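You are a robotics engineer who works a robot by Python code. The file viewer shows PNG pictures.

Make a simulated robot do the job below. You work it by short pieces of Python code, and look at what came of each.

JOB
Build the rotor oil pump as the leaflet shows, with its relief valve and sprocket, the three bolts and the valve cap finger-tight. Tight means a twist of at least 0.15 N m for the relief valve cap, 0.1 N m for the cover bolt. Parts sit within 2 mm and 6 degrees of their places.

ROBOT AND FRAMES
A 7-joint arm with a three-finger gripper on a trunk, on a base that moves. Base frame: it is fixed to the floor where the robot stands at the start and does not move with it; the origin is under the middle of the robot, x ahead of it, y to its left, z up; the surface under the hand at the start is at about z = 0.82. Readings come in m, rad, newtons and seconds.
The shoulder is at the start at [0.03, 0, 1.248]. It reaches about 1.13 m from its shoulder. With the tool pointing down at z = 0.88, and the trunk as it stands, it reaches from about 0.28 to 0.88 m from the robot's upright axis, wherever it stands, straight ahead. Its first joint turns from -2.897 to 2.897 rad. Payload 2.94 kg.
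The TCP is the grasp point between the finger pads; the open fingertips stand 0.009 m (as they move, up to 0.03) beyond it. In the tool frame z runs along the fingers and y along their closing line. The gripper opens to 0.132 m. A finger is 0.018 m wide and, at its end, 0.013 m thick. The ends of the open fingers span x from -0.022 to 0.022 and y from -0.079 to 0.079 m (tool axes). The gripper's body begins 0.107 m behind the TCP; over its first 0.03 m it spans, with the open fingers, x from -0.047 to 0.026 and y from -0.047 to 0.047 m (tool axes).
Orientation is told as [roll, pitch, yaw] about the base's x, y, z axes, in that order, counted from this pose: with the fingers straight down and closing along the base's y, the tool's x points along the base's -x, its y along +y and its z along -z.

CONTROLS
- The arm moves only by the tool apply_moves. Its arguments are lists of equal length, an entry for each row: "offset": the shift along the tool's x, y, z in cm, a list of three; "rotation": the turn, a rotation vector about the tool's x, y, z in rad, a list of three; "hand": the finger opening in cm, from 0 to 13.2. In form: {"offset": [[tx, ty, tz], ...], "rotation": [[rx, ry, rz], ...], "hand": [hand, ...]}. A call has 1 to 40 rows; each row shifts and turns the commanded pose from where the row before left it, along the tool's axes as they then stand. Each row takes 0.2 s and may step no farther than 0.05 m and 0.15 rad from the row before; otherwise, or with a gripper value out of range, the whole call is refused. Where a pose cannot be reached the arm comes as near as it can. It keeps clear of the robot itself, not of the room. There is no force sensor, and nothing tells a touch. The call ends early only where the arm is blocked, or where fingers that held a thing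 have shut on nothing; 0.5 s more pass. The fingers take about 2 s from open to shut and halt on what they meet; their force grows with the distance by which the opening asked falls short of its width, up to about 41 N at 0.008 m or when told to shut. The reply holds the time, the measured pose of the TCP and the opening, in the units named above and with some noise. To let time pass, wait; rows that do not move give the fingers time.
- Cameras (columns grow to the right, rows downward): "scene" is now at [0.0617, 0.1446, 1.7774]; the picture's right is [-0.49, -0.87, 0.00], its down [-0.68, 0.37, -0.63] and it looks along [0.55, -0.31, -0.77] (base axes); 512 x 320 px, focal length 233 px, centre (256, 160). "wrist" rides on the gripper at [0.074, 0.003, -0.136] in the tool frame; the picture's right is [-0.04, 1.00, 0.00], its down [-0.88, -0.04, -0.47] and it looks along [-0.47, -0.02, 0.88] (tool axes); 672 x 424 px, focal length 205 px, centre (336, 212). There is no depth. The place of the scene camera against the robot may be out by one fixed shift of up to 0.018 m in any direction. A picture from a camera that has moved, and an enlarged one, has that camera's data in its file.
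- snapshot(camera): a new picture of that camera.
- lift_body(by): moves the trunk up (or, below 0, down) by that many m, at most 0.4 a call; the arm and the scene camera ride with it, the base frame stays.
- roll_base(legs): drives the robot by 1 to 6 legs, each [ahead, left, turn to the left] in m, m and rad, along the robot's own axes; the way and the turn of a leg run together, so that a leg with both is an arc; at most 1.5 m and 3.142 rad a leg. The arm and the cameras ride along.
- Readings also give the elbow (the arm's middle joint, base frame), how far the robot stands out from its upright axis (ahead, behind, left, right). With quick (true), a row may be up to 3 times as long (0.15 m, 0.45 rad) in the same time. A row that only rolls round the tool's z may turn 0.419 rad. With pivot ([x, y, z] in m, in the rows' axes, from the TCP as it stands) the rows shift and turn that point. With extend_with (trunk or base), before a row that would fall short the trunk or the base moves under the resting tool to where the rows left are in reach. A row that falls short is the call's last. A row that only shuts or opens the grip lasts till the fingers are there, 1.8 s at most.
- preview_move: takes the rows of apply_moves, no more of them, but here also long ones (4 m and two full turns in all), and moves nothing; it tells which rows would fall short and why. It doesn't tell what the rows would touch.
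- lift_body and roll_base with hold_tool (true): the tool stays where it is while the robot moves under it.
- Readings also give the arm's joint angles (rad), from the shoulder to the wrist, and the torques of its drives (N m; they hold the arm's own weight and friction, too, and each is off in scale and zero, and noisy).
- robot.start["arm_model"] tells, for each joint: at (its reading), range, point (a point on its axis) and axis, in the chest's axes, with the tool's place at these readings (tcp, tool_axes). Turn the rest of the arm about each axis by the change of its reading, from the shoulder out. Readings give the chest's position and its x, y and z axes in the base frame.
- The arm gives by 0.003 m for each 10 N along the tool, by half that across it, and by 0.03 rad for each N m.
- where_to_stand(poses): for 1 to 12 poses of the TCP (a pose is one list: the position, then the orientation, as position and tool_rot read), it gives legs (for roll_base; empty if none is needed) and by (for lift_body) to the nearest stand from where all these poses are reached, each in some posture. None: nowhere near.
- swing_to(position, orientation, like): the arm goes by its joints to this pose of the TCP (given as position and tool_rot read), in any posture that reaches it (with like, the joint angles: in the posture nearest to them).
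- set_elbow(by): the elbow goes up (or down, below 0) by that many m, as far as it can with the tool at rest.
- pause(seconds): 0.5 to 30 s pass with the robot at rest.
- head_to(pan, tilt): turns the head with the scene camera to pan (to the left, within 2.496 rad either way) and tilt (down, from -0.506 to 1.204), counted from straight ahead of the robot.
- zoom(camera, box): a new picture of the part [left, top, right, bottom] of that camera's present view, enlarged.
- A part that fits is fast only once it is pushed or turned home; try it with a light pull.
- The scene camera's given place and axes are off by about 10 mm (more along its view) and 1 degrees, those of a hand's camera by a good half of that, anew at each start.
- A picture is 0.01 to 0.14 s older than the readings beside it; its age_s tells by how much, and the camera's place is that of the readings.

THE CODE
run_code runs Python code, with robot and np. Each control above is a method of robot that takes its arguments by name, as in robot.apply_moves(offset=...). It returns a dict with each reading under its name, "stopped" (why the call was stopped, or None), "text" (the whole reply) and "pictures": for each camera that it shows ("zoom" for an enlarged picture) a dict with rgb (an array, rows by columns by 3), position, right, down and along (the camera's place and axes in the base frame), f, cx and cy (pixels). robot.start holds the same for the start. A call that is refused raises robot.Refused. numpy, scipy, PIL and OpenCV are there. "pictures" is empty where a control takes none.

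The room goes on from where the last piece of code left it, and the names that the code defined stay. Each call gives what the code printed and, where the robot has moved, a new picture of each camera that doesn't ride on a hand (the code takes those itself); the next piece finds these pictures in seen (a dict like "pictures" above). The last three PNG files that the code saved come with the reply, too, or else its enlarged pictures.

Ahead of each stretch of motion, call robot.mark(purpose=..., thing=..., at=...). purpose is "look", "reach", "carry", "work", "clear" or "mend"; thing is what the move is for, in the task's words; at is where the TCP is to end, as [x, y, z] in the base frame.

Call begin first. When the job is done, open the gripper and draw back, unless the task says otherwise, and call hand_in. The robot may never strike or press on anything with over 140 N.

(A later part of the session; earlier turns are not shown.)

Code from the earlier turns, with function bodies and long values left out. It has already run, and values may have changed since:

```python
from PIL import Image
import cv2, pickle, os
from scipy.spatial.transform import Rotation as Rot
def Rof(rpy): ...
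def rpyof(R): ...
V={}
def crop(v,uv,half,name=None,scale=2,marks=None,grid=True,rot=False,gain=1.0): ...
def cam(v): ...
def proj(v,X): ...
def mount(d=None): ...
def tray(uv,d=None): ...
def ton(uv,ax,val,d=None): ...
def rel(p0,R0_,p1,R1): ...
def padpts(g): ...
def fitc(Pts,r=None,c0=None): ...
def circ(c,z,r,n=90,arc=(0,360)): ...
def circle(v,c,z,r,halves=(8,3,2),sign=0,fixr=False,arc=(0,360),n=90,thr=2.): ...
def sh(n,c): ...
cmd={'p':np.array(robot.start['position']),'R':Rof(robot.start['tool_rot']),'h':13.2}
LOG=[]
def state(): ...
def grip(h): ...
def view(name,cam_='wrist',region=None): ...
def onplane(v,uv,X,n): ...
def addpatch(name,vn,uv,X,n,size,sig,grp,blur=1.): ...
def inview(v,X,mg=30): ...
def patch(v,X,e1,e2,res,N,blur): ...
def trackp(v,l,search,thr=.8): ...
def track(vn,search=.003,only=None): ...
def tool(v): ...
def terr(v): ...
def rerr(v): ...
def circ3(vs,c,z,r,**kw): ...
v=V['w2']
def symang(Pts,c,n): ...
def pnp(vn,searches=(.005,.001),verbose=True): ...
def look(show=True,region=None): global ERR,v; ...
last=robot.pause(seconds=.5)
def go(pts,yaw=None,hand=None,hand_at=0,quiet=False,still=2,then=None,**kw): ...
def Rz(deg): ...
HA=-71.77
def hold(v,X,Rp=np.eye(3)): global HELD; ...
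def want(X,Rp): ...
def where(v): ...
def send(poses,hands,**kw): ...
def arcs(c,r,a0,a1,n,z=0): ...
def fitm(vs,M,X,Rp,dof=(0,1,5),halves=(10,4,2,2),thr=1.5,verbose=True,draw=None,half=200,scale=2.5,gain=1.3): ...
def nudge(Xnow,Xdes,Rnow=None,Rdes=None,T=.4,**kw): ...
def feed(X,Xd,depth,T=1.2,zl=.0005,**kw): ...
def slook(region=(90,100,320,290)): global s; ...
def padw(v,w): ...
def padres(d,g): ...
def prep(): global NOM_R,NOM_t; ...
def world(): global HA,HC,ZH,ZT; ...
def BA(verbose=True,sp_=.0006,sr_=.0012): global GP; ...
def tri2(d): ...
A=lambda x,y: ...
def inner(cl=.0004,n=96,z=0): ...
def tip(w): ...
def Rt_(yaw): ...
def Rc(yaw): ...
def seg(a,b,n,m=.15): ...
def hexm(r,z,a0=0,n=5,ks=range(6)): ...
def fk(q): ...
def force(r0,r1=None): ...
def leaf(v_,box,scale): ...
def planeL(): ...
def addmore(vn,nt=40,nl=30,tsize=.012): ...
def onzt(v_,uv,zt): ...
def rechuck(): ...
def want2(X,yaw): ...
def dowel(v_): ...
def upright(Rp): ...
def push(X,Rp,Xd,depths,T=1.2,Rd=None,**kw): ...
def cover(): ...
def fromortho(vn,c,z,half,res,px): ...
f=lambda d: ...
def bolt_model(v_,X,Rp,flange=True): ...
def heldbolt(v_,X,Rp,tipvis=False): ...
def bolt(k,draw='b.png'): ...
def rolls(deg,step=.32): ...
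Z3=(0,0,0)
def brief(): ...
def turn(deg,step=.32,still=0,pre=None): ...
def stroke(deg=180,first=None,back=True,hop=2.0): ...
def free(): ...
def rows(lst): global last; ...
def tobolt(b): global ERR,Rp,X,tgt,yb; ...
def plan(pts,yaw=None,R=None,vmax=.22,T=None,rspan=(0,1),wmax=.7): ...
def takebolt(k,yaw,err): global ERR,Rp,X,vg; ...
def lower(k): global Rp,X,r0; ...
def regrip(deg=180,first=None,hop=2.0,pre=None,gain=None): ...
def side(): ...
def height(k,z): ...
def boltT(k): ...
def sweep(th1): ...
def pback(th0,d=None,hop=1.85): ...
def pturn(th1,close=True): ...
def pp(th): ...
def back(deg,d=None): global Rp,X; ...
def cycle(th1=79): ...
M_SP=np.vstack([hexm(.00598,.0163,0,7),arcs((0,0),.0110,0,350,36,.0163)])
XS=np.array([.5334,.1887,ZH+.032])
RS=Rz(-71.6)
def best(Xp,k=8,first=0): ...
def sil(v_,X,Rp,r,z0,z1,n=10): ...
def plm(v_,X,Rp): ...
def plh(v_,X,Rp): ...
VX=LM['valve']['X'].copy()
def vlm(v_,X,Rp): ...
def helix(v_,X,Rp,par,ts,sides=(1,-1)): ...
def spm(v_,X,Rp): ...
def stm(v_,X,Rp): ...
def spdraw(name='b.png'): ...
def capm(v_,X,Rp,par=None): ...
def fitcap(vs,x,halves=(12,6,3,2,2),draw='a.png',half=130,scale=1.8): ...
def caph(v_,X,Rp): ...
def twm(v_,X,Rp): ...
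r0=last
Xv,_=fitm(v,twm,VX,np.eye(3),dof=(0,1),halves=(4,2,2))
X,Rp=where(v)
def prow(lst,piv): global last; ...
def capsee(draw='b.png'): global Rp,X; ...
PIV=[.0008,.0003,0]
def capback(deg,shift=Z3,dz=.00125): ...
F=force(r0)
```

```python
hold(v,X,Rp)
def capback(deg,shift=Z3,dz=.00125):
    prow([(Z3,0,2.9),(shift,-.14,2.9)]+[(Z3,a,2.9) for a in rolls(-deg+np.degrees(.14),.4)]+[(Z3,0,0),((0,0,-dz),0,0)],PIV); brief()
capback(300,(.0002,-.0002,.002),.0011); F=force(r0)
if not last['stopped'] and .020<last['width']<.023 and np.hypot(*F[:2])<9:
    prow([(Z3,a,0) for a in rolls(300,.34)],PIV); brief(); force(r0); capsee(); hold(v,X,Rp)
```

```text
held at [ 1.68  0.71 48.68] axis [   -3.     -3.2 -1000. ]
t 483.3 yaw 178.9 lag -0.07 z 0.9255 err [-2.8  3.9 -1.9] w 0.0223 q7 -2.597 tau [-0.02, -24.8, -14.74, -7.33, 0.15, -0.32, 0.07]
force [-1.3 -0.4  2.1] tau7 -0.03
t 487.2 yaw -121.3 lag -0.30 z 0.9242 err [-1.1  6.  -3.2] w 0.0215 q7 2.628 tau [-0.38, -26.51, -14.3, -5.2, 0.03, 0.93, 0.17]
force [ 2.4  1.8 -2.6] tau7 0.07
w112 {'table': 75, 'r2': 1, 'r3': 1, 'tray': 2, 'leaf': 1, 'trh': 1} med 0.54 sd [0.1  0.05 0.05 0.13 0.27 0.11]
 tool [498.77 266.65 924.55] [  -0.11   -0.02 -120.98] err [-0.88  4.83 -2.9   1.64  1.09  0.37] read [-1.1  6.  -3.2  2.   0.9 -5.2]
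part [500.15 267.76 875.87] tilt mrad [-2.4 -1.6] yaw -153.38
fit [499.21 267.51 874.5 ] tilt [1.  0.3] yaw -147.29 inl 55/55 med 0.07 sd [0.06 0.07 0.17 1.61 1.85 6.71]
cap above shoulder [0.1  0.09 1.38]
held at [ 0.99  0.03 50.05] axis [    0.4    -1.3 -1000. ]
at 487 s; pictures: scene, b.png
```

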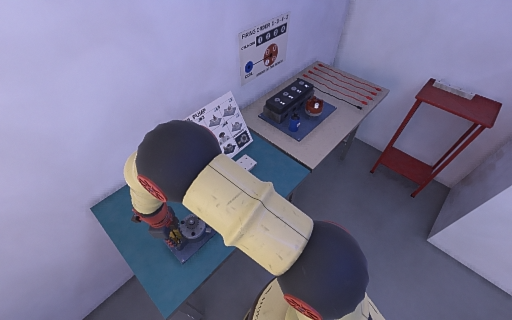

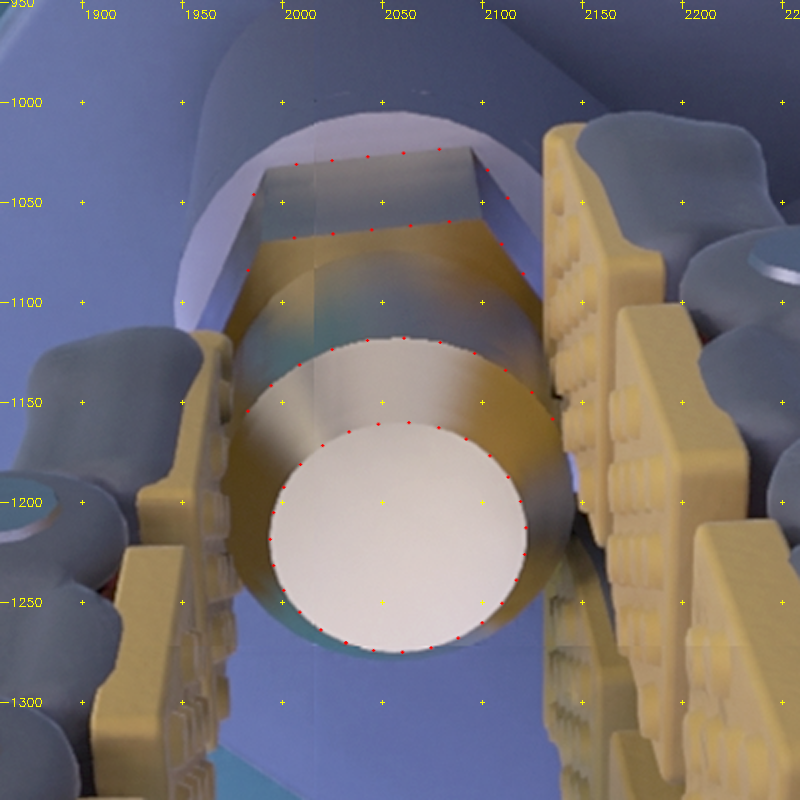

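```python
am=robot.start['arm_model']; print(am.keys() if isinstance(am,dict) else type(am))
j7=(am['joints'] if isinstance(am,dict) and 'joints' in am else am)[6]; print(j7['range'])
if j7['range'][1]>2.95:
    prow([(Z3,a,0) for a in rolls(14,.3)],PIV); brief()
    capback(330,(.0003,.0001,.0012),.0012); F=force(r0)
    if not last['stopped'] and .020<last['width']<.023 and np.hypot(*F[:2])<9:
        prow([(Z3,a,0) for a in rolls(185,.34)],PIV); brief(); force(r0)
        if last['joint torques'][6]<.24:
            prow([(Z3,a,0) for a in rolls(95,.3)],PIV); brief(); force(r0)
        look(False); X=np.r_[VX[:2]+.0001,.8734]; yw=np.degrees(rpyof(tool(v)[1])[2]); Rp=Rz(-147.3-14-(195-yw%360 if yw>0 else 195-yw))
        X,Rp=fitm(v,caph,X,Rp,dof=(2,5),halves=(10,5,3,2)); X,Rp=fitm(v,caph,X,Rp,dof=(0,1,2,3,4,5),halves=(3,2,2),draw='b.png',half=200,scale=2); print((X-VX+[0,0,.008])*1000); hold(v,X,Rp)
```

```text
dict_keys(['at', 'range', 'point', 'axis', 'slides', 'tcp', 'tool_axes'])
Traceback (most recent call last):
  File "code135", line 2, in <module>
    j7=(am['joints'] if isinstance(am,dict) and 'joints' in am else am)[6]; print(j7['range'])
       ~~~~~~~~~~~~~~~~~~~~~~~~~~~~~~~~~~~~~~~~~~~~~~~~~~~~~~~~~~~~~~~~^^^
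KeyError: 6
at 487 s; pictures: none, as the robot has not moved
```

```python
print(am['range'][6])
if am['range'][6][1]>2.95:
    prow([(Z3,a,0) for a in rolls(14,.3)],PIV); brief()
    capback(330,(.0003,.0001,.0012),.0012); F=force(r0)
    if not last['stopped'] and .020<last['width']<.023 and np.hypot(*F[:2])<9:
        prow([(Z3,a,0) for a in rolls(185,.34)],PIV); brief(); force(r0)
        if last['joint torques'][6]<.24:
            prow([(Z3,a,0) for a in rolls(95,.3)],PIV); brief(); force(r0)
        look(False); X=np.r_[VX[:2]+.0001,.8734]; yw=np.degrees(rpyof(tool(v)[1])[2]); Rp=Rz(-147.3-14-(195-yw))
        X,Rp=fitm(v,caph,X,Rp,dof=(2,5),halves=(10,5,3,2)); X,Rp=fitm(v,caph,X,Rp,dof=(0,1,2,3,4,5),halves=(3,2,2),draw='b.png',half=200,scale=2); print((X-VX+[0,0,.008])*1000); hold(v,X,Rp)
```

```text
[-3.00197, 3.00197]
t 487.9 yaw -135.3 lag -0.28 z 0.9242 err [-1.1  5.9 -3.2] w 0.0215 q7 2.875 tau [-0.44, -26.48, -14.53, -5.43, 0.19, 0.9, 0.09]
t 493.8 yaw -165.4 lag -0.36 z 0.9277 err [-2.5  6.   0.3] w 0.0215 q7 -2.887 tau [0.16, -23.6, -14.06, -7.2, -0.18, -0.53, 0.08]
force [-2.5  0.3  4.5] tau7 -0.02
t 496.4 yaw 10.4 lag 0.43 z 0.9263 err [-2.7  3.6 -1.1] w 0.0214 q7 0.34 tau [-1.05, -25.59, -15.17, -8.1, 0.76, -0.75, 0.23]
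force [-1.  -3.6  2.4] tau7 0.13
t 498.1 yaw -84.6 lag 0.43 z 0.9265 err [-1.8  5.9 -0.9] w 0.0214 q7 1.974 tau [2.36, -25.81, -14.8, -6.51, -0.53, 0.15, 0.4]
force [-2.   4.4 -0.3] tau7 0.30
w113 {'leaf': 14, 'table': 63, 'r3': 1} med 0.32 sd [0.06 0.05 0.06 0.14 0.16 0.11]
 tool [499.15 267.77 925.65] [ -0.37   0.02 -83.38] err [-1.24  6.14 -1.8   0.65  5.72 28.27] read [-1.8  5.9 -0.9  5.6  3.6  7.5]
fit [499.21 267.52 873.48] tilt [0. 0.] yaw -92.88 inl 51/55 med 0.31 sd [0.04 6.89]
fit [499.11 267.51 873.58] tilt [0.2 1.2] yaw -93.17 inl 53/56 med 0.11 sd [0.07 0.07 0.18 1.4  1.92 7.15]
[0.0012 0.0924 0.4615]
held at [-0.27  0.28 52.07] axis [    1.5    -6.2 -1000. ]
at 498 s; pictures: scene, b.png
```

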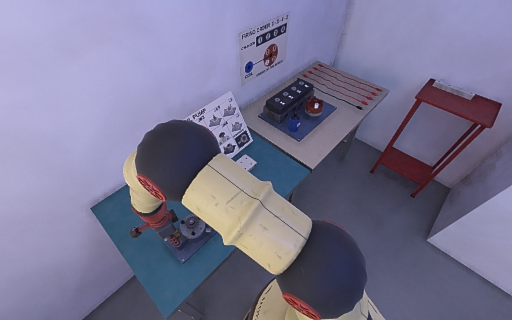

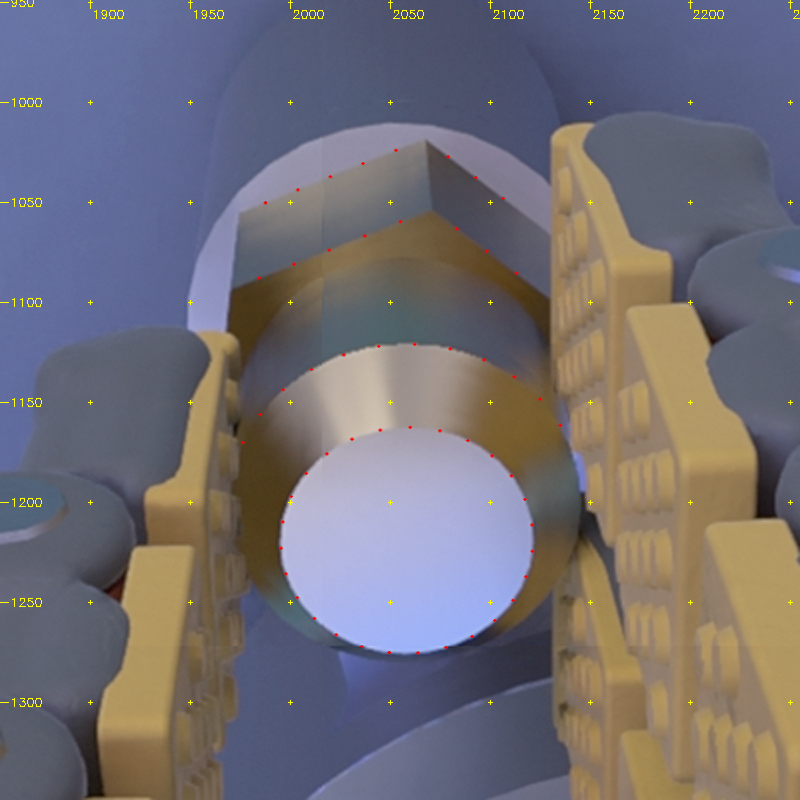

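```python
T7=[]
for i in range(12):
    r=robot.snapshot(camera='scene')
    if 'joint torques' in r: T7.append(r['joint torques'][6])
print(T7, r.keys())
print([ (round(np.degrees(l['r']['tool_rot'][2])),l['r']['joint torques'][6]) for l in LOG[-40:]])
# gap under the cap, constrained fits
for n,yw in [('w109',146.5),('w110',-153.1),('w111',-152.5),('w112',-147.3),('w113',-93.1)]:
    w=V[n]; Xv_,_=fitm(w,lambda v_,X,Rp: twm(v_,X,Rp)[4:-8],VX,np.eye(3),dof=(0,1),halves=(3,2,2),verbose=False)
    Xc,_=fitm(w,caph,np.r_[VX[:2]+.0001,{'w109':.8777,'w110':.8769,'w111':.8757,'w112':.8745,'w113':.8735}[n]],Rz(yw),dof=(2,5),halves=(3,2,2)); print(n,(Xv_-VX)*1000,(Xc[2]-VX[2]+.008)*1000)
crop(v,(2016,1272),(2016,1272),'a.png',1/3);
```

```text
[] dict_keys(['stopped', 'text', 'taken', 'pictures'])
[(73, 0.17), (74, 0.09), (74, 0.11), (18, 0.17), (18, 0.13), (18, 0.12), (18, 0.1), (18, 0.1), (18, 0.11), (18, 0.08), (18, 0.08), (18, 0.16), (18, 0.19), (18, 0.13), (18, 0.15), (18, 0.15), (18, 0.12), (18, 0.12), (18, 0.18), (18, 0.16), (18, 0.17), (60, 0.13), (60, 0.12), (179, 0.11), (179, 0.12), (179, 0.12), (179, 0.11), (179, 0.18), (179, 0.1), (179, 0.11), (179, 0.11), (-121, 0.08), (179, 0.09), (-121, 0.14), (179, 0.07), (-121, 0.17), (-135, 0.09), (-165, 0.08), (10, 0.23), (-85, 0.4)]
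fit [499.21 267.52 877.77] tilt [0. 0.] yaw 146.19 inl 55/56 med 0.40 sd [0.05 6.35]
w109 [0.0765 0.03   0.    ] 4.656776140669165
fit [499.21 267.52 876.93] tilt [0. 0.] yaw -153.15 inl 55/55 med 0.14 sd [0.03 6.39]
w110 [ 0.0051 -0.017   0.    ] 3.810998337234188
fit [499.21 267.52 875.56] tilt [0. 0.] yaw -152.67 inl 55/55 med 0.18 sd [0.03 6.22]
w111 [ 0.0676 -0.0203  0.    ] 2.4458661428764445
fit [499.21 267.52 874.47] tilt [0. 0.] yaw -147.24 inl 55/55 med 0.10 sd [0.03 5.75]
w112 [ 0.0311 -0.046   0.    ] 1.3510992673318942
fit [499.21 267.52 873.48] tilt [0. 0.] yaw -92.88 inl 51/55 med 0.31 sd [0.04 6.82]
w113 [ 0.027  -0.0047  0.    ] 0.3657584206485584
at 498 s; pictures: a.png
```

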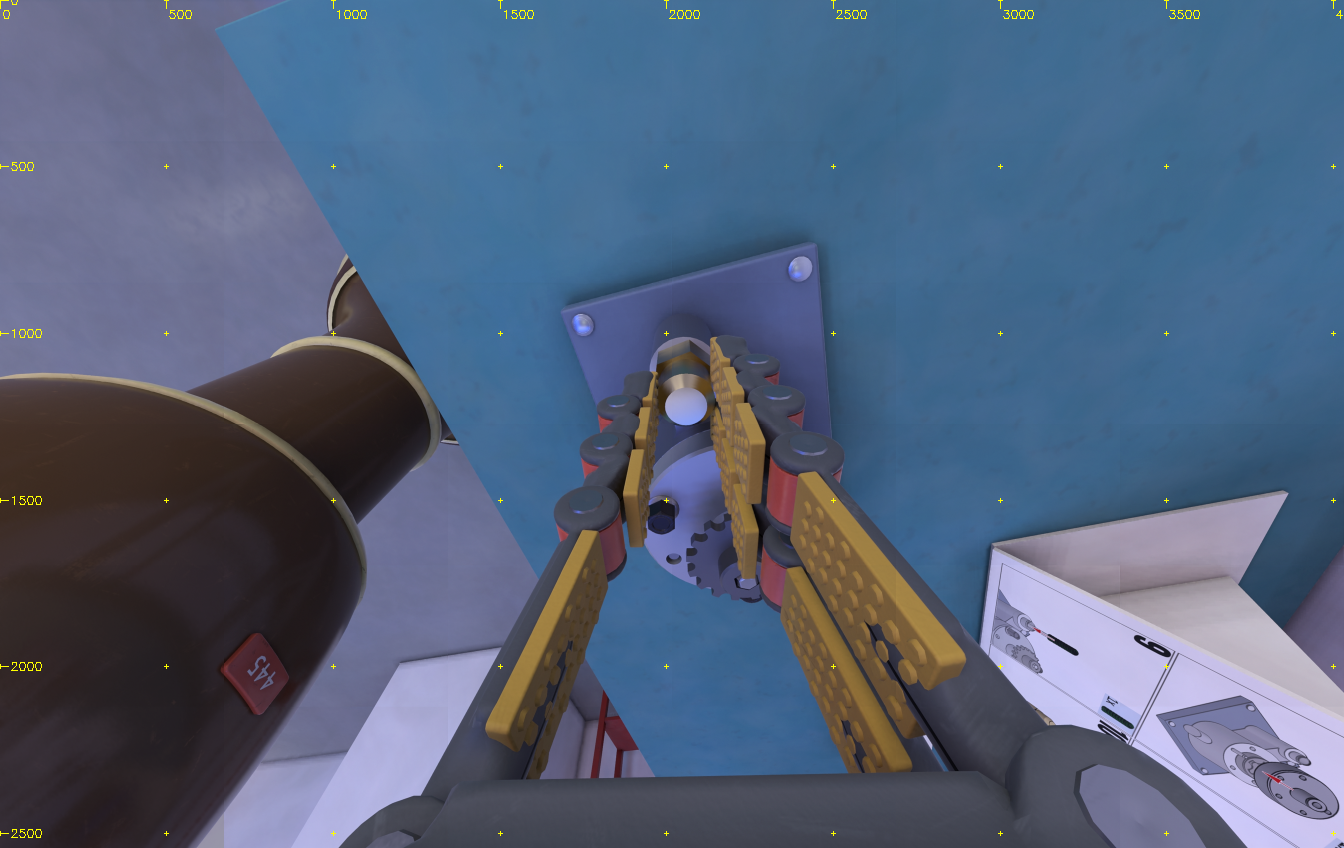

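```python
PIV=[0,.0003,0]
prow([((-.0002,.0005,0),.05,0),(Z3,.08,0),(Z3,.08,0),(Z3,.052,0)],PIV); brief(); force(r0)
look(False); X,Rp=fitm(v,caph,X,Rz(-100),dof=(5,),halves=(14,8,3,2)); X,Rp=fitm(v,caph,X,Rp,dof=(0,1,2,3,4,5),halves=(3,2,2),draw='b.png',half=200,scale=2); print((X-VX+[0,0,.008])*1000); hold(v,X,Rp)
```

```text
t 499.2 yaw -99.7 lag 0.32 z 0.9264 err [-2.2  4.6 -1. ] w 0.0214 q7 2.258 tau [-0.73, -25.61, -14.99, -6.89, 0.63, 0.11, 0.25]
force [ 1.  -1.6 -0.3] tau7 0.15
w114 {'leaf': 21, 'table': 69, 'r3': 1, 'tray': 1, 'trh': 1} med 0.37 sd [0.06 0.04 0.03 0.12 0.15 0.08]
 tool [498.48 266.94 925.67] [ -0.23  -0.03 -99.11] err [-1.7   4.74 -1.78  1.08  3.28 15.8 ] read [-2.2  4.6 -1.  -0.5  2.5  5.5]
fit [499.11 267.51 873.58] tilt [0. 0.] yaw -93.40 inl 54/55 med 0.20 sd [6.92]
fit [499.11 267.49 873.5 ] tilt [0.1 0.6] yaw -93.39 inl 54/55 med 0.09 sd [0.07 0.06 0.17 1.36 1.9  7.38]
[-0.0051  0.0693  0.3791]
held at [ 0.66  0.74 52.17] axis [    0.1    -4.  -1000. ]
at 499 s; pictures: scene, b.png
```

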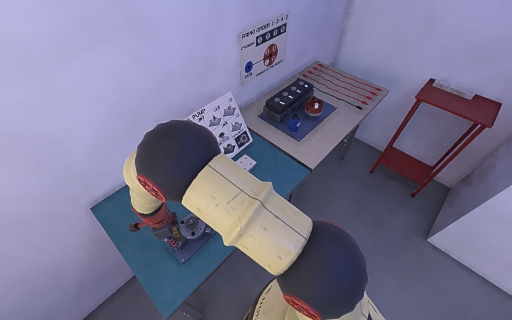

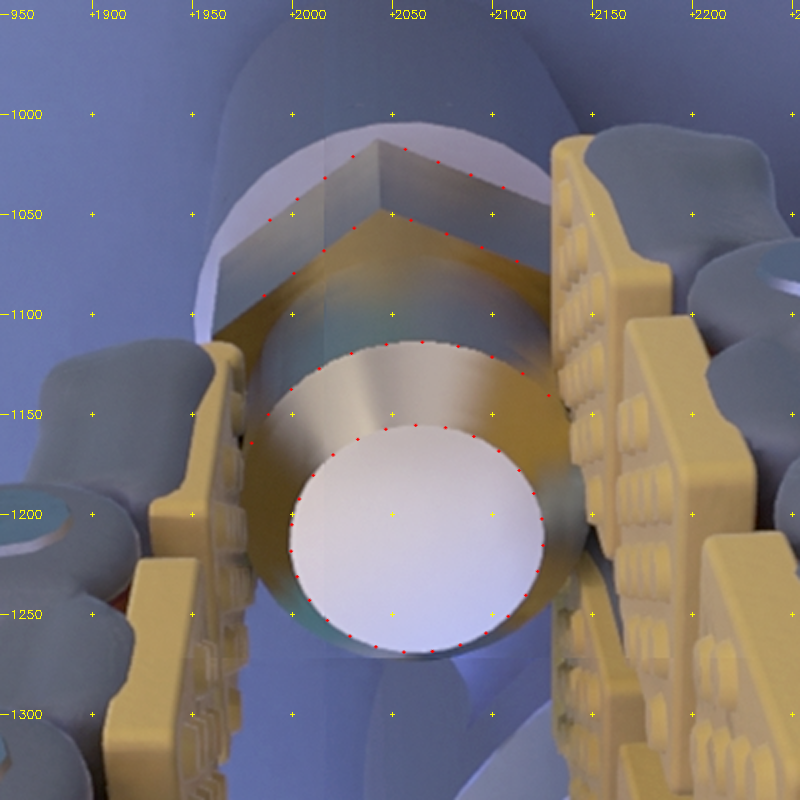

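```python
robot.mark(purpose='reach',thing='relief valve cap',at=[.4991,.2674,.9098])
dy=-33.4-np.degrees(rpyof(cmd['R'])[2])
prow([(Z3,0,3.5)]+[(Z3,a,3.5) for a in rolls(-dy+np.degrees(.14),.36)]+[((.0006,.0002,-.003),-.14,3.5),((0,0,-.007),0,3.5),((0,0,-.0045),0,3.5),((0,0,-.001),0,3.5),(Z3,0,3.5)],[0,0,0]); brief()
r0=last
look(False); X,Rp=fitm(v,caph,X,Rp,dof=(0,1,2,3,4,5),halves=(4,2,2),draw='b.png',half=300,scale=1.6); print((X-VX+[0,0,.008])*1000); hold(v,X,Rp)
```

```text
t 501.7 yaw -33.4 lag -0.00 z 0.9107 err [-1.6  4.9 -1.2] w 0.0347 q7 1.094 tau [0.02, -25.45, -14.43, -6.23, 0.21, 0.0, 0.11]
w115 {'leaf': 5, 'table': 100, 'r0': 1, 'trh': 1} med 0.39 sd [0.05 0.04 0.05 0.1  0.16 0.1 ]
 tool [500.33 268.03 910.18] [  0.02   0.06 -33.37] err [-0.45  5.63 -1.77  1.8  -0.05  0.59] read [-1.6  4.9 -1.2  6.  -0.5 -0.1]
fit [499.09 267.41 873.36] tilt [ 0.4 -0.3] yaw -93.43 inl 74/74 med 0.18 sd [0.05 0.05 0.15 1.42 1.4  5.38]
[-0.0264 -0.0099  0.2449]
held at [ 0.66 -1.22 36.82] axis [    0.6     0.2 -1000. ]
at 502 s; pictures: scene, b.png
```

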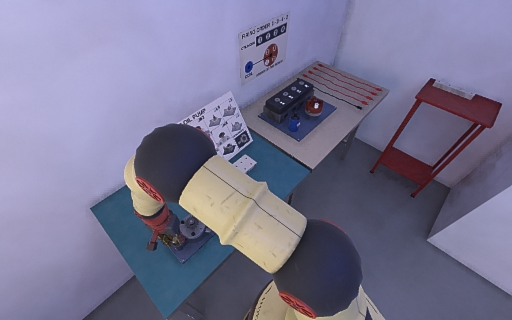

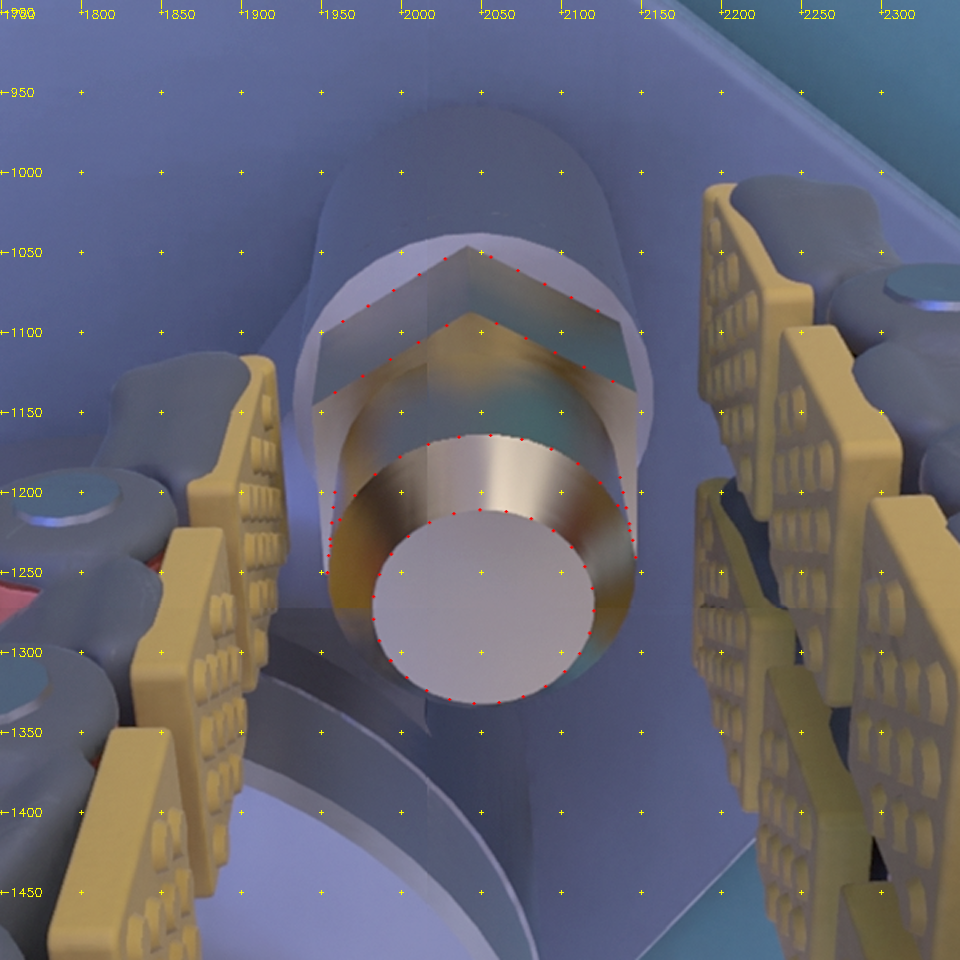

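```python
robot.mark(purpose='work',thing='relief valve cap',at=[.4991,.2674,.9098])
prow([((-.0008,-.0004,0),0,3.1),(Z3,0,0)],[0,0,0]); brief(); force(r0)
for k in range(3):
    prow([(Z3,.035,0),(Z3,.035,0)],[0,0,0]); brief(); force(r0)
    look(False); X,Rp=fitm(v,caph,X,Rp,dof=(5,),halves=(10,5,3,2)); X,Rp=fitm(v,caph,X,Rp,dof=(0,1,2,3,4,5),halves=(3,2,2),draw='b.png',half=250,scale=1.6)
    if last['joint torques'][6]>.45 or last['stopped']: break
```

```text
t 503.1 yaw -33.3 lag 0.05 z 0.9105 err [-1.9  3.1 -1.4] w 0.0276 q7 1.098 tau [-0.47, -26.49, -15.77, -8.04, 0.14, -0.52, 0.17]
force [-1.5 -1.2 -0.9] tau7 0.06
t 503.8 yaw -36.4 lag 1.03 z 0.9103 err [-2.2  3.3 -1.6] w 0.0276 q7 1.143 tau [-0.36, -26.62, -15.91, -8.25, 0.64, -0.84, 0.44]
force [-1.6 -2.9 -0. ] tau7 0.33
w116 {'leaf': 5, 'table': 96, 'r0': 1, 'trh': 1} med 0.42 sd [0.05 0.04 0.05 0.1  0.16 0.08]
 tool [498.68 266.6  909.72] [ -0.44   0.22 -35.67] err [-1.31  4.6  -2.23 -2.88  6.75 30.44] read [-2.2  3.3 -1.6  3.   5.2 17.9]
fit [499.09 267.41 873.36] tilt [ 0.4 -0.3] yaw -93.49 inl 70/74 med 0.16 sd [4.67]
fit [499.07 267.42 873.43] tilt [0.5 0.5] yaw -93.49 inl 70/74 med 0.16 sd [0.05 0.05 0.15 1.39 1.35 4.92]
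t 504.4 yaw -40.7 lag 0.74 z 0.9093 err [-2.4  5.2 -2.6] w 0.0276 q7 1.229 tau [0.56, -28.31, -15.83, -7.62, 0.29, -0.41, 0.35]
force [-1.2 -0.3 -2.6] tau7 0.24
w117 {'leaf': 5, 'table': 87, 'r0': 1, 'r3': 1, 'tray': 1, 'trh': 1} med 0.34 sd [0.05 0.04 0.05 0.11 0.16 0.09]
 tool [498.21 266.98 909.47] [ -0.28   0.19 -40.08] err [-1.78  4.98 -2.47 -0.55  4.93 23.33] read [-2.4  5.2 -2.6 -4.3  3.8 12.9]
fit [499.07 267.42 873.43] tilt [0.5 0.5] yaw -93.45 inl 71/74 med 0.20 sd [5.42]
fit [499.08 267.47 873.41] tilt [ 0.8 -0.6] yaw -93.44 inl 72/74 med 0.16 sd [0.05 0.05 0.14 1.41 1.32 5.09]
t 505.3 yaw -44.7 lag 0.68 z 0.9091 err [-2.7  5.7 -2.8] w 0.0276 q7 1.302 tau [1.8, -27.76, -16.53, -8.15, -0.03, -0.27, 0.44]
force [-2.1  1.7 -3.7] tau7 0.33
w118 {'leaf': 5, 'table': 77, 'r0': 1, 'r3': 1, 'tray': 1, 'trh': 1} med 0.44 sd [0.06 0.05 0.05 0.14 0.18 0.1 ]
 tool [497.77 267.5  909.23] [ -0.23  -0.09 -44.67] err [-2.22  5.5  -2.72 -3.08  0.9  13.26] read [-2.7  5.7 -2.8 -1.2  1.3 11.9]
fit [499.08 267.47 873.41] tilt [ 0.8 -0.6] yaw -93.50 inl 69/74 med 0.40 sd [7.53]
fit [499.06 267.39 873.39] tilt [-0.1 -0.3] yaw -93.48 inl 70/74 med 0.18 sd [0.05 0.05 0.15 1.47 1.32 5.29]
at 505 s; pictures: scene, b.png
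```

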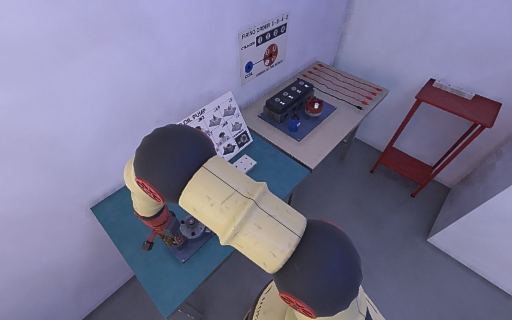

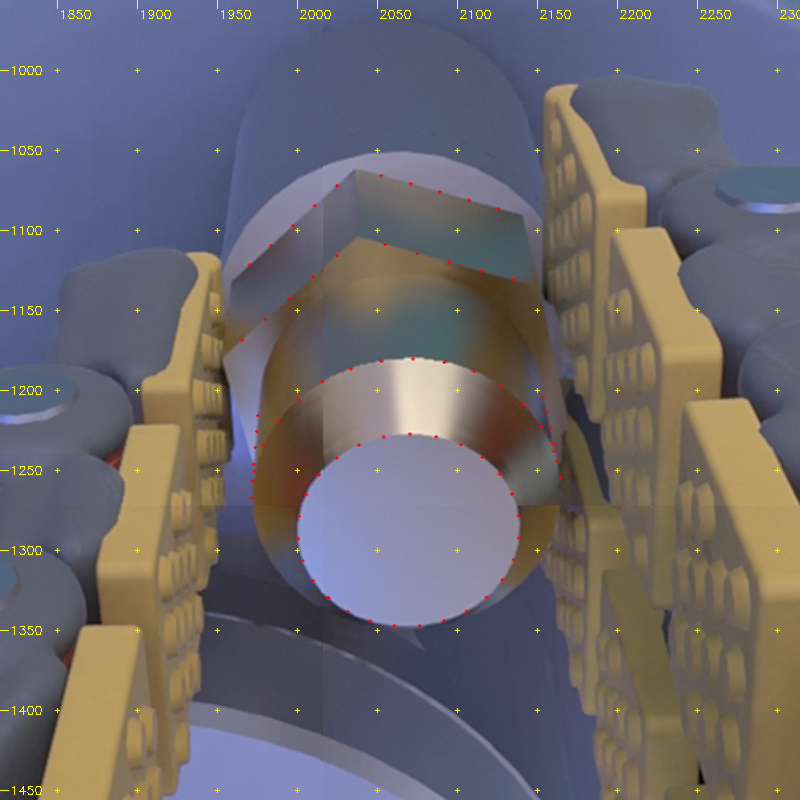

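```python
p0=cmd['p'].copy()
robot.mark(purpose='clear',thing='relief valve cap',at=list(map(float,p0+[0,0,.14])))
prow([(Z3,0,3.7)],[0,0,0])
go([p0+[0,0,.14]],hand=10,hand_at=.45,vmax=.15,still=3)
look()
print('cap'); Xc,Rc_=fitm(v,capm,X,Rp,dof=(0,1,2,5),halves=(4,2,2)); print((Xc-VX+[0,0,.008])*1000)
print('sprocket'); Xs_,Rs_=fitm([v,V['w87'],V['w102']],M_SP,XS,RS,dof=(0,1,2,3,4,5),halves=(4,2,2)); print((Xs_-XS)*1000)
crop(v,proj(v,np.array([.522,.215,.885])),420,'b.png',1.4,gain=1.2,grid=False);
```

```text
t 508.3 stopped None pos [0.499, 0.2684, 1.052] err mm [-0.9892  6.3975  0.0528] rot [-0.005, -0.006, -0.795] cmd [-0.0013 -0.0001 -0.7929] w 0.0994 
  q [-0.52, 0.19, 0.578, 1.642, -0.007, 0.73, 1.319] tau [-0.23, -23.07, -14.85, -8.52, 0.06, 0.05, 0.11] chest [0.0061, 0.0031, 1.2507]
w119 {'leaf': 39, 'table': 87, 'r0': 1, 'r3': 1, 'tray': 1, 'trh': 1} med 0.34 sd [0.09 0.06 0.07 0.12 0.21 0.09]
 tool [ 499.23  267.79 1052.01] [ -0.23  -0.26 -45.52] err [-0.76  5.79  0.06 -5.11 -1.06 -1.62] read [-1.   6.4  0.1 -6.8 -1.5 -2.1]
cap
fit [499.05 267.46 873.42] tilt [-0.1 -0.3] yaw -93.29 inl 66/74 med 0.12 sd [0.07 0.07 0.43 8.06]
[-0.0582  0.0398  0.3049]
sprocket
fit [532.99 188.7  906.73] tilt [ 5.8 -1.5] yaw -71.15 inl 213/234 med 0.24 sd [0.06 0.06 0.03 3.23 3.96 8.72]
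[-0.4122  0.0023 -0.4005]
at 508 s; pictures: scene, a.png, b.png
```

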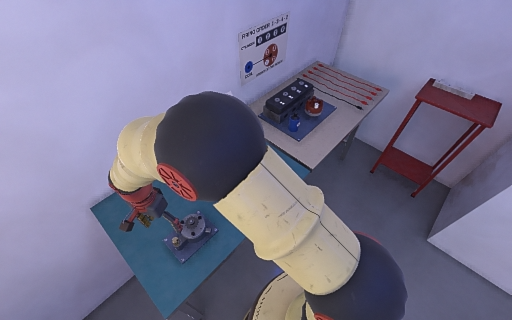

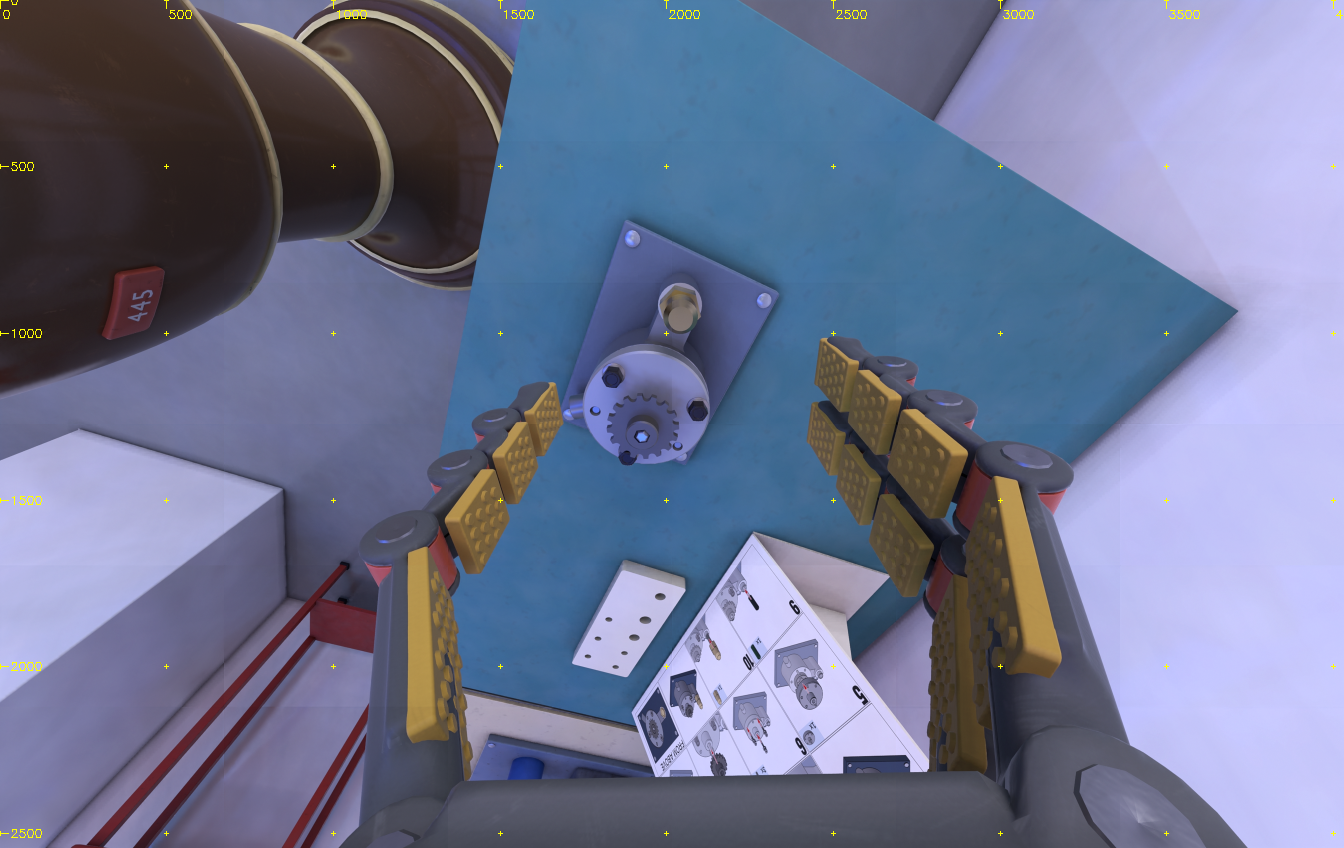

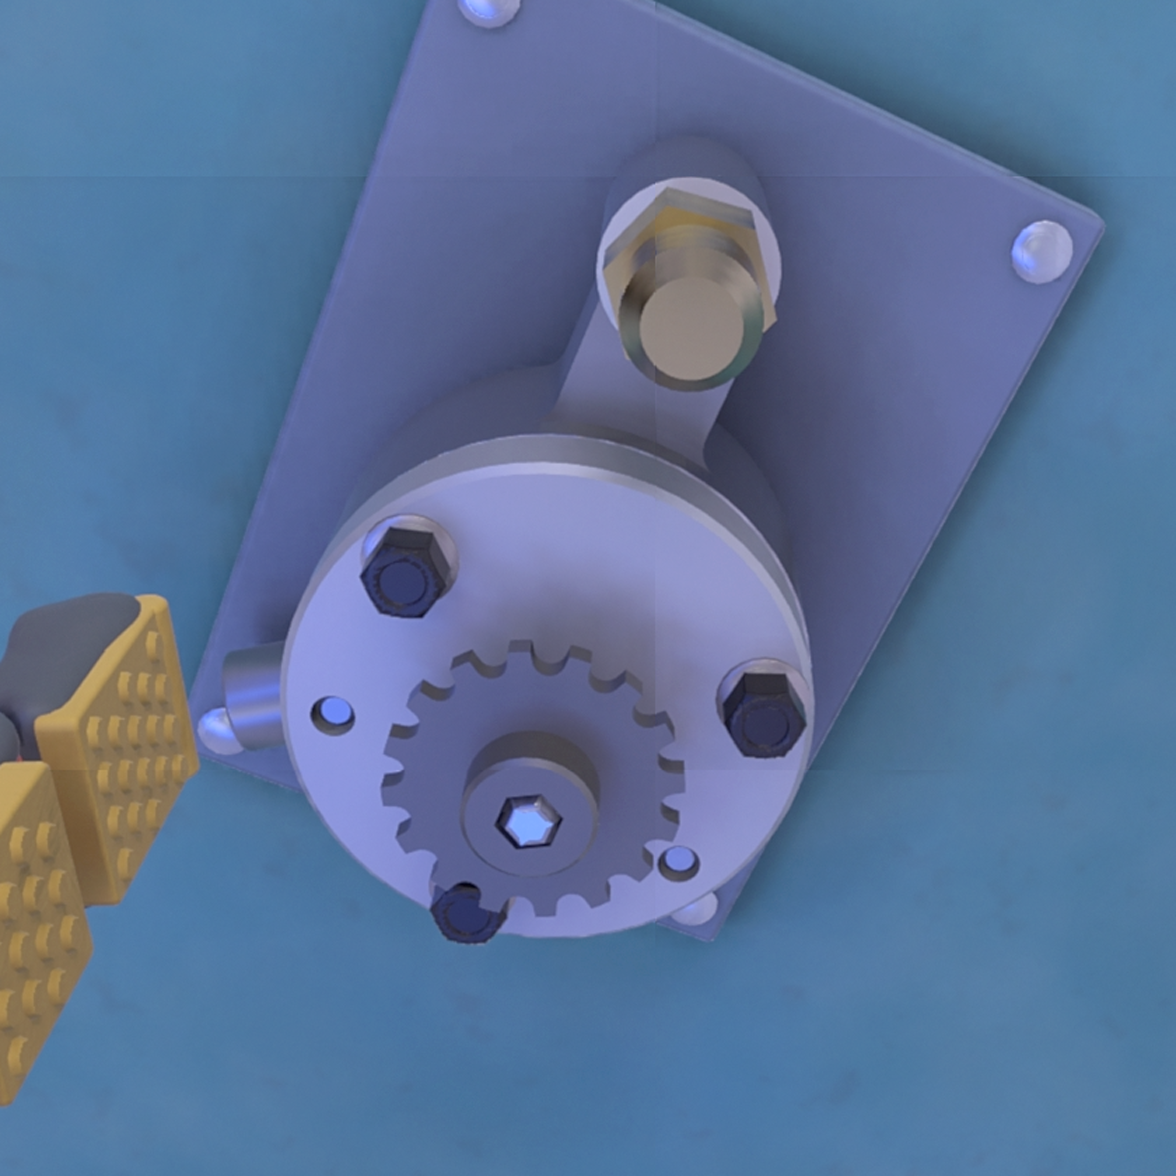

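```python
def orth(w,c,z,half,ppm,ang):
    g=np.arange(-half,half,1/ppm)/1000; gx,gy=np.meshgrid(g,-g); Pw=np.stack([gx,gy,0*gx],-1)@Rz(ang).T+np.r_[c[:2],z]
    U=(proj(w,Pw.reshape(-1,3)).reshape(gx.shape+(2,))-.5).astype(np.float32); return cv2.remap(w['rgb'],U[...,0],U[...,1],cv2.INTER_CUBIC)
a=orth(v,XS,.9108,40,10,HA)
w=V['w92']; src=np.float32([[430.5,637],[476,508],[296,535],[288,675]])*3
# corners of the base plate in the leaflet's top view
Image.fromarray(crop(V['w84'],(1000,1690),(380,260),None,2,grid=True)).save('b.png')
Image.fromarray(a).save('a.png')
```

```text
at 508 s; pictures: b.png, a.png
```

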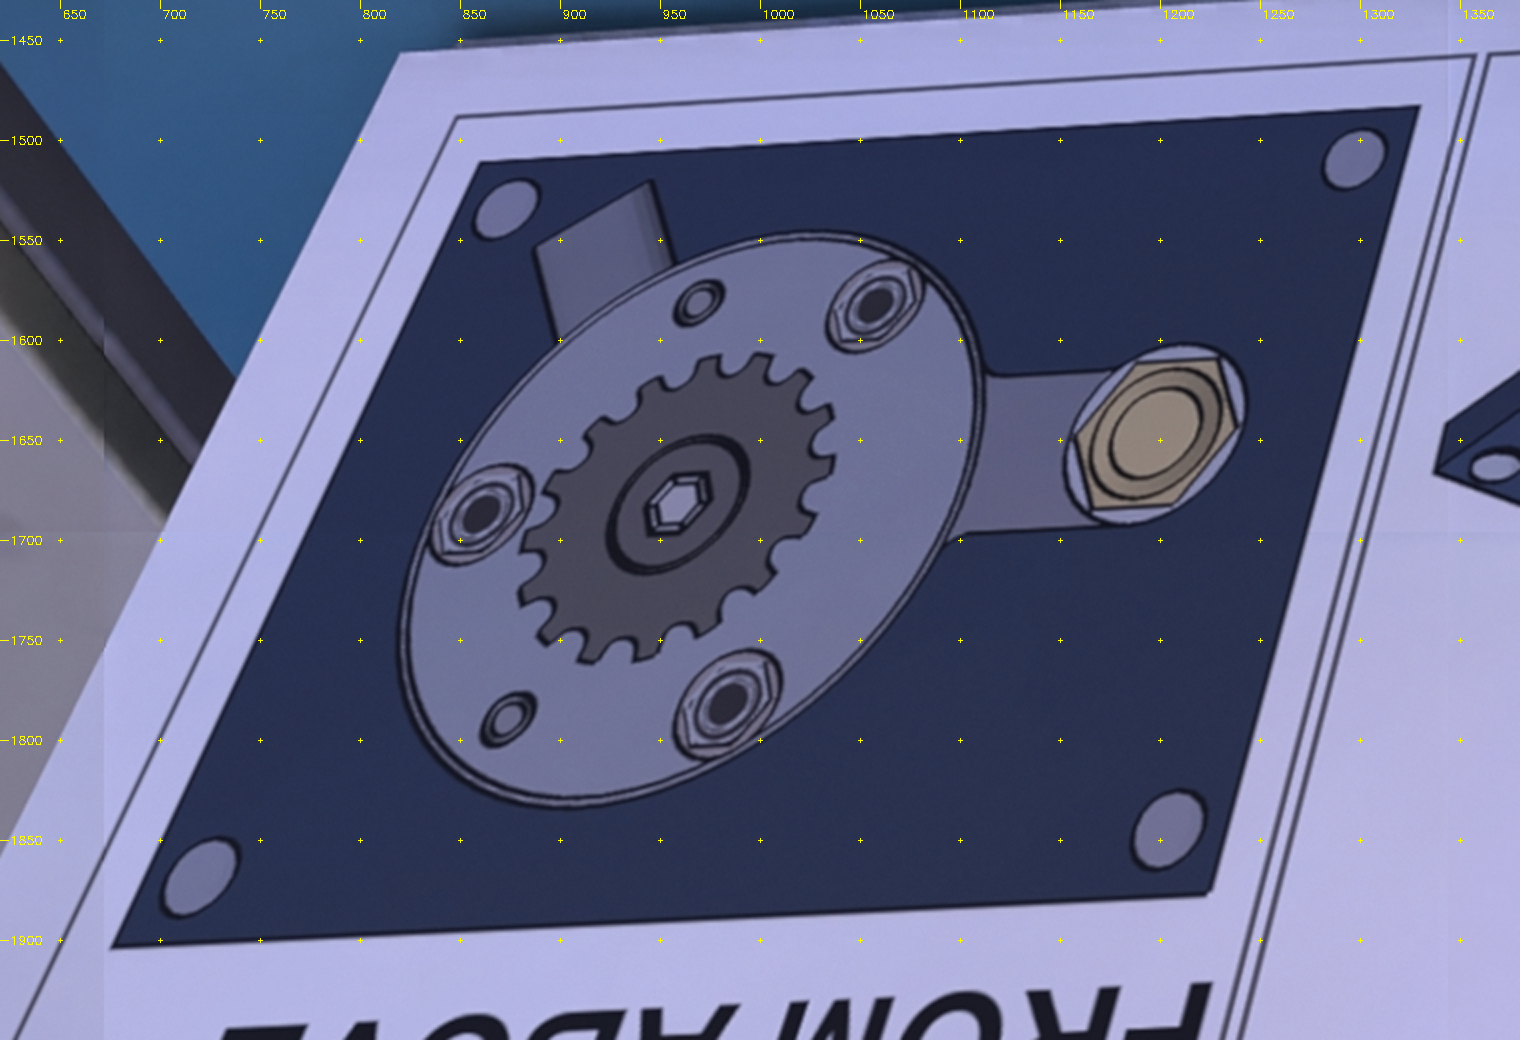

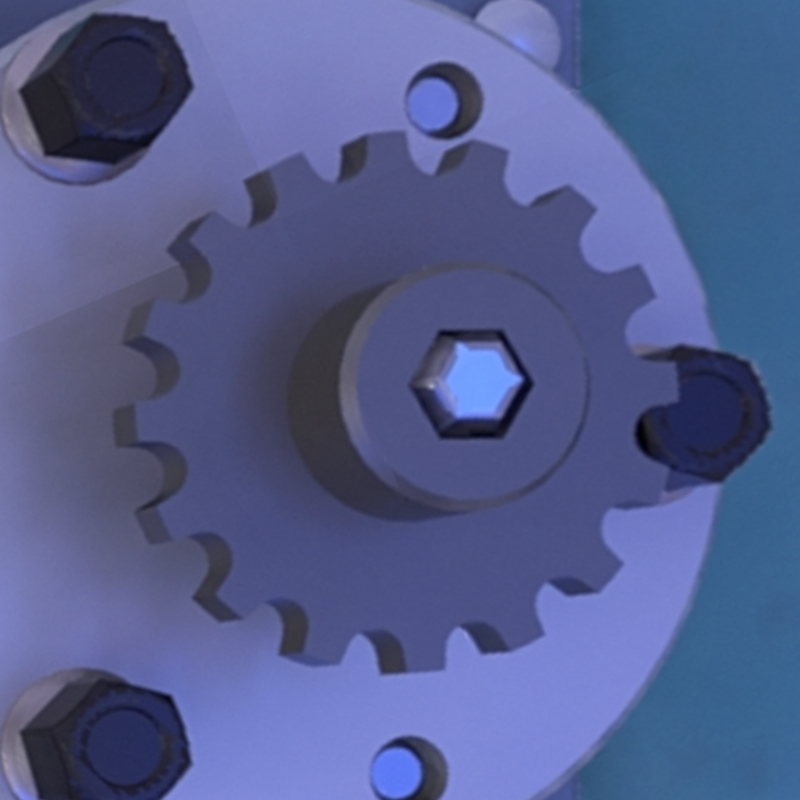

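Request:
hand_in()

```text
Handed in.
```

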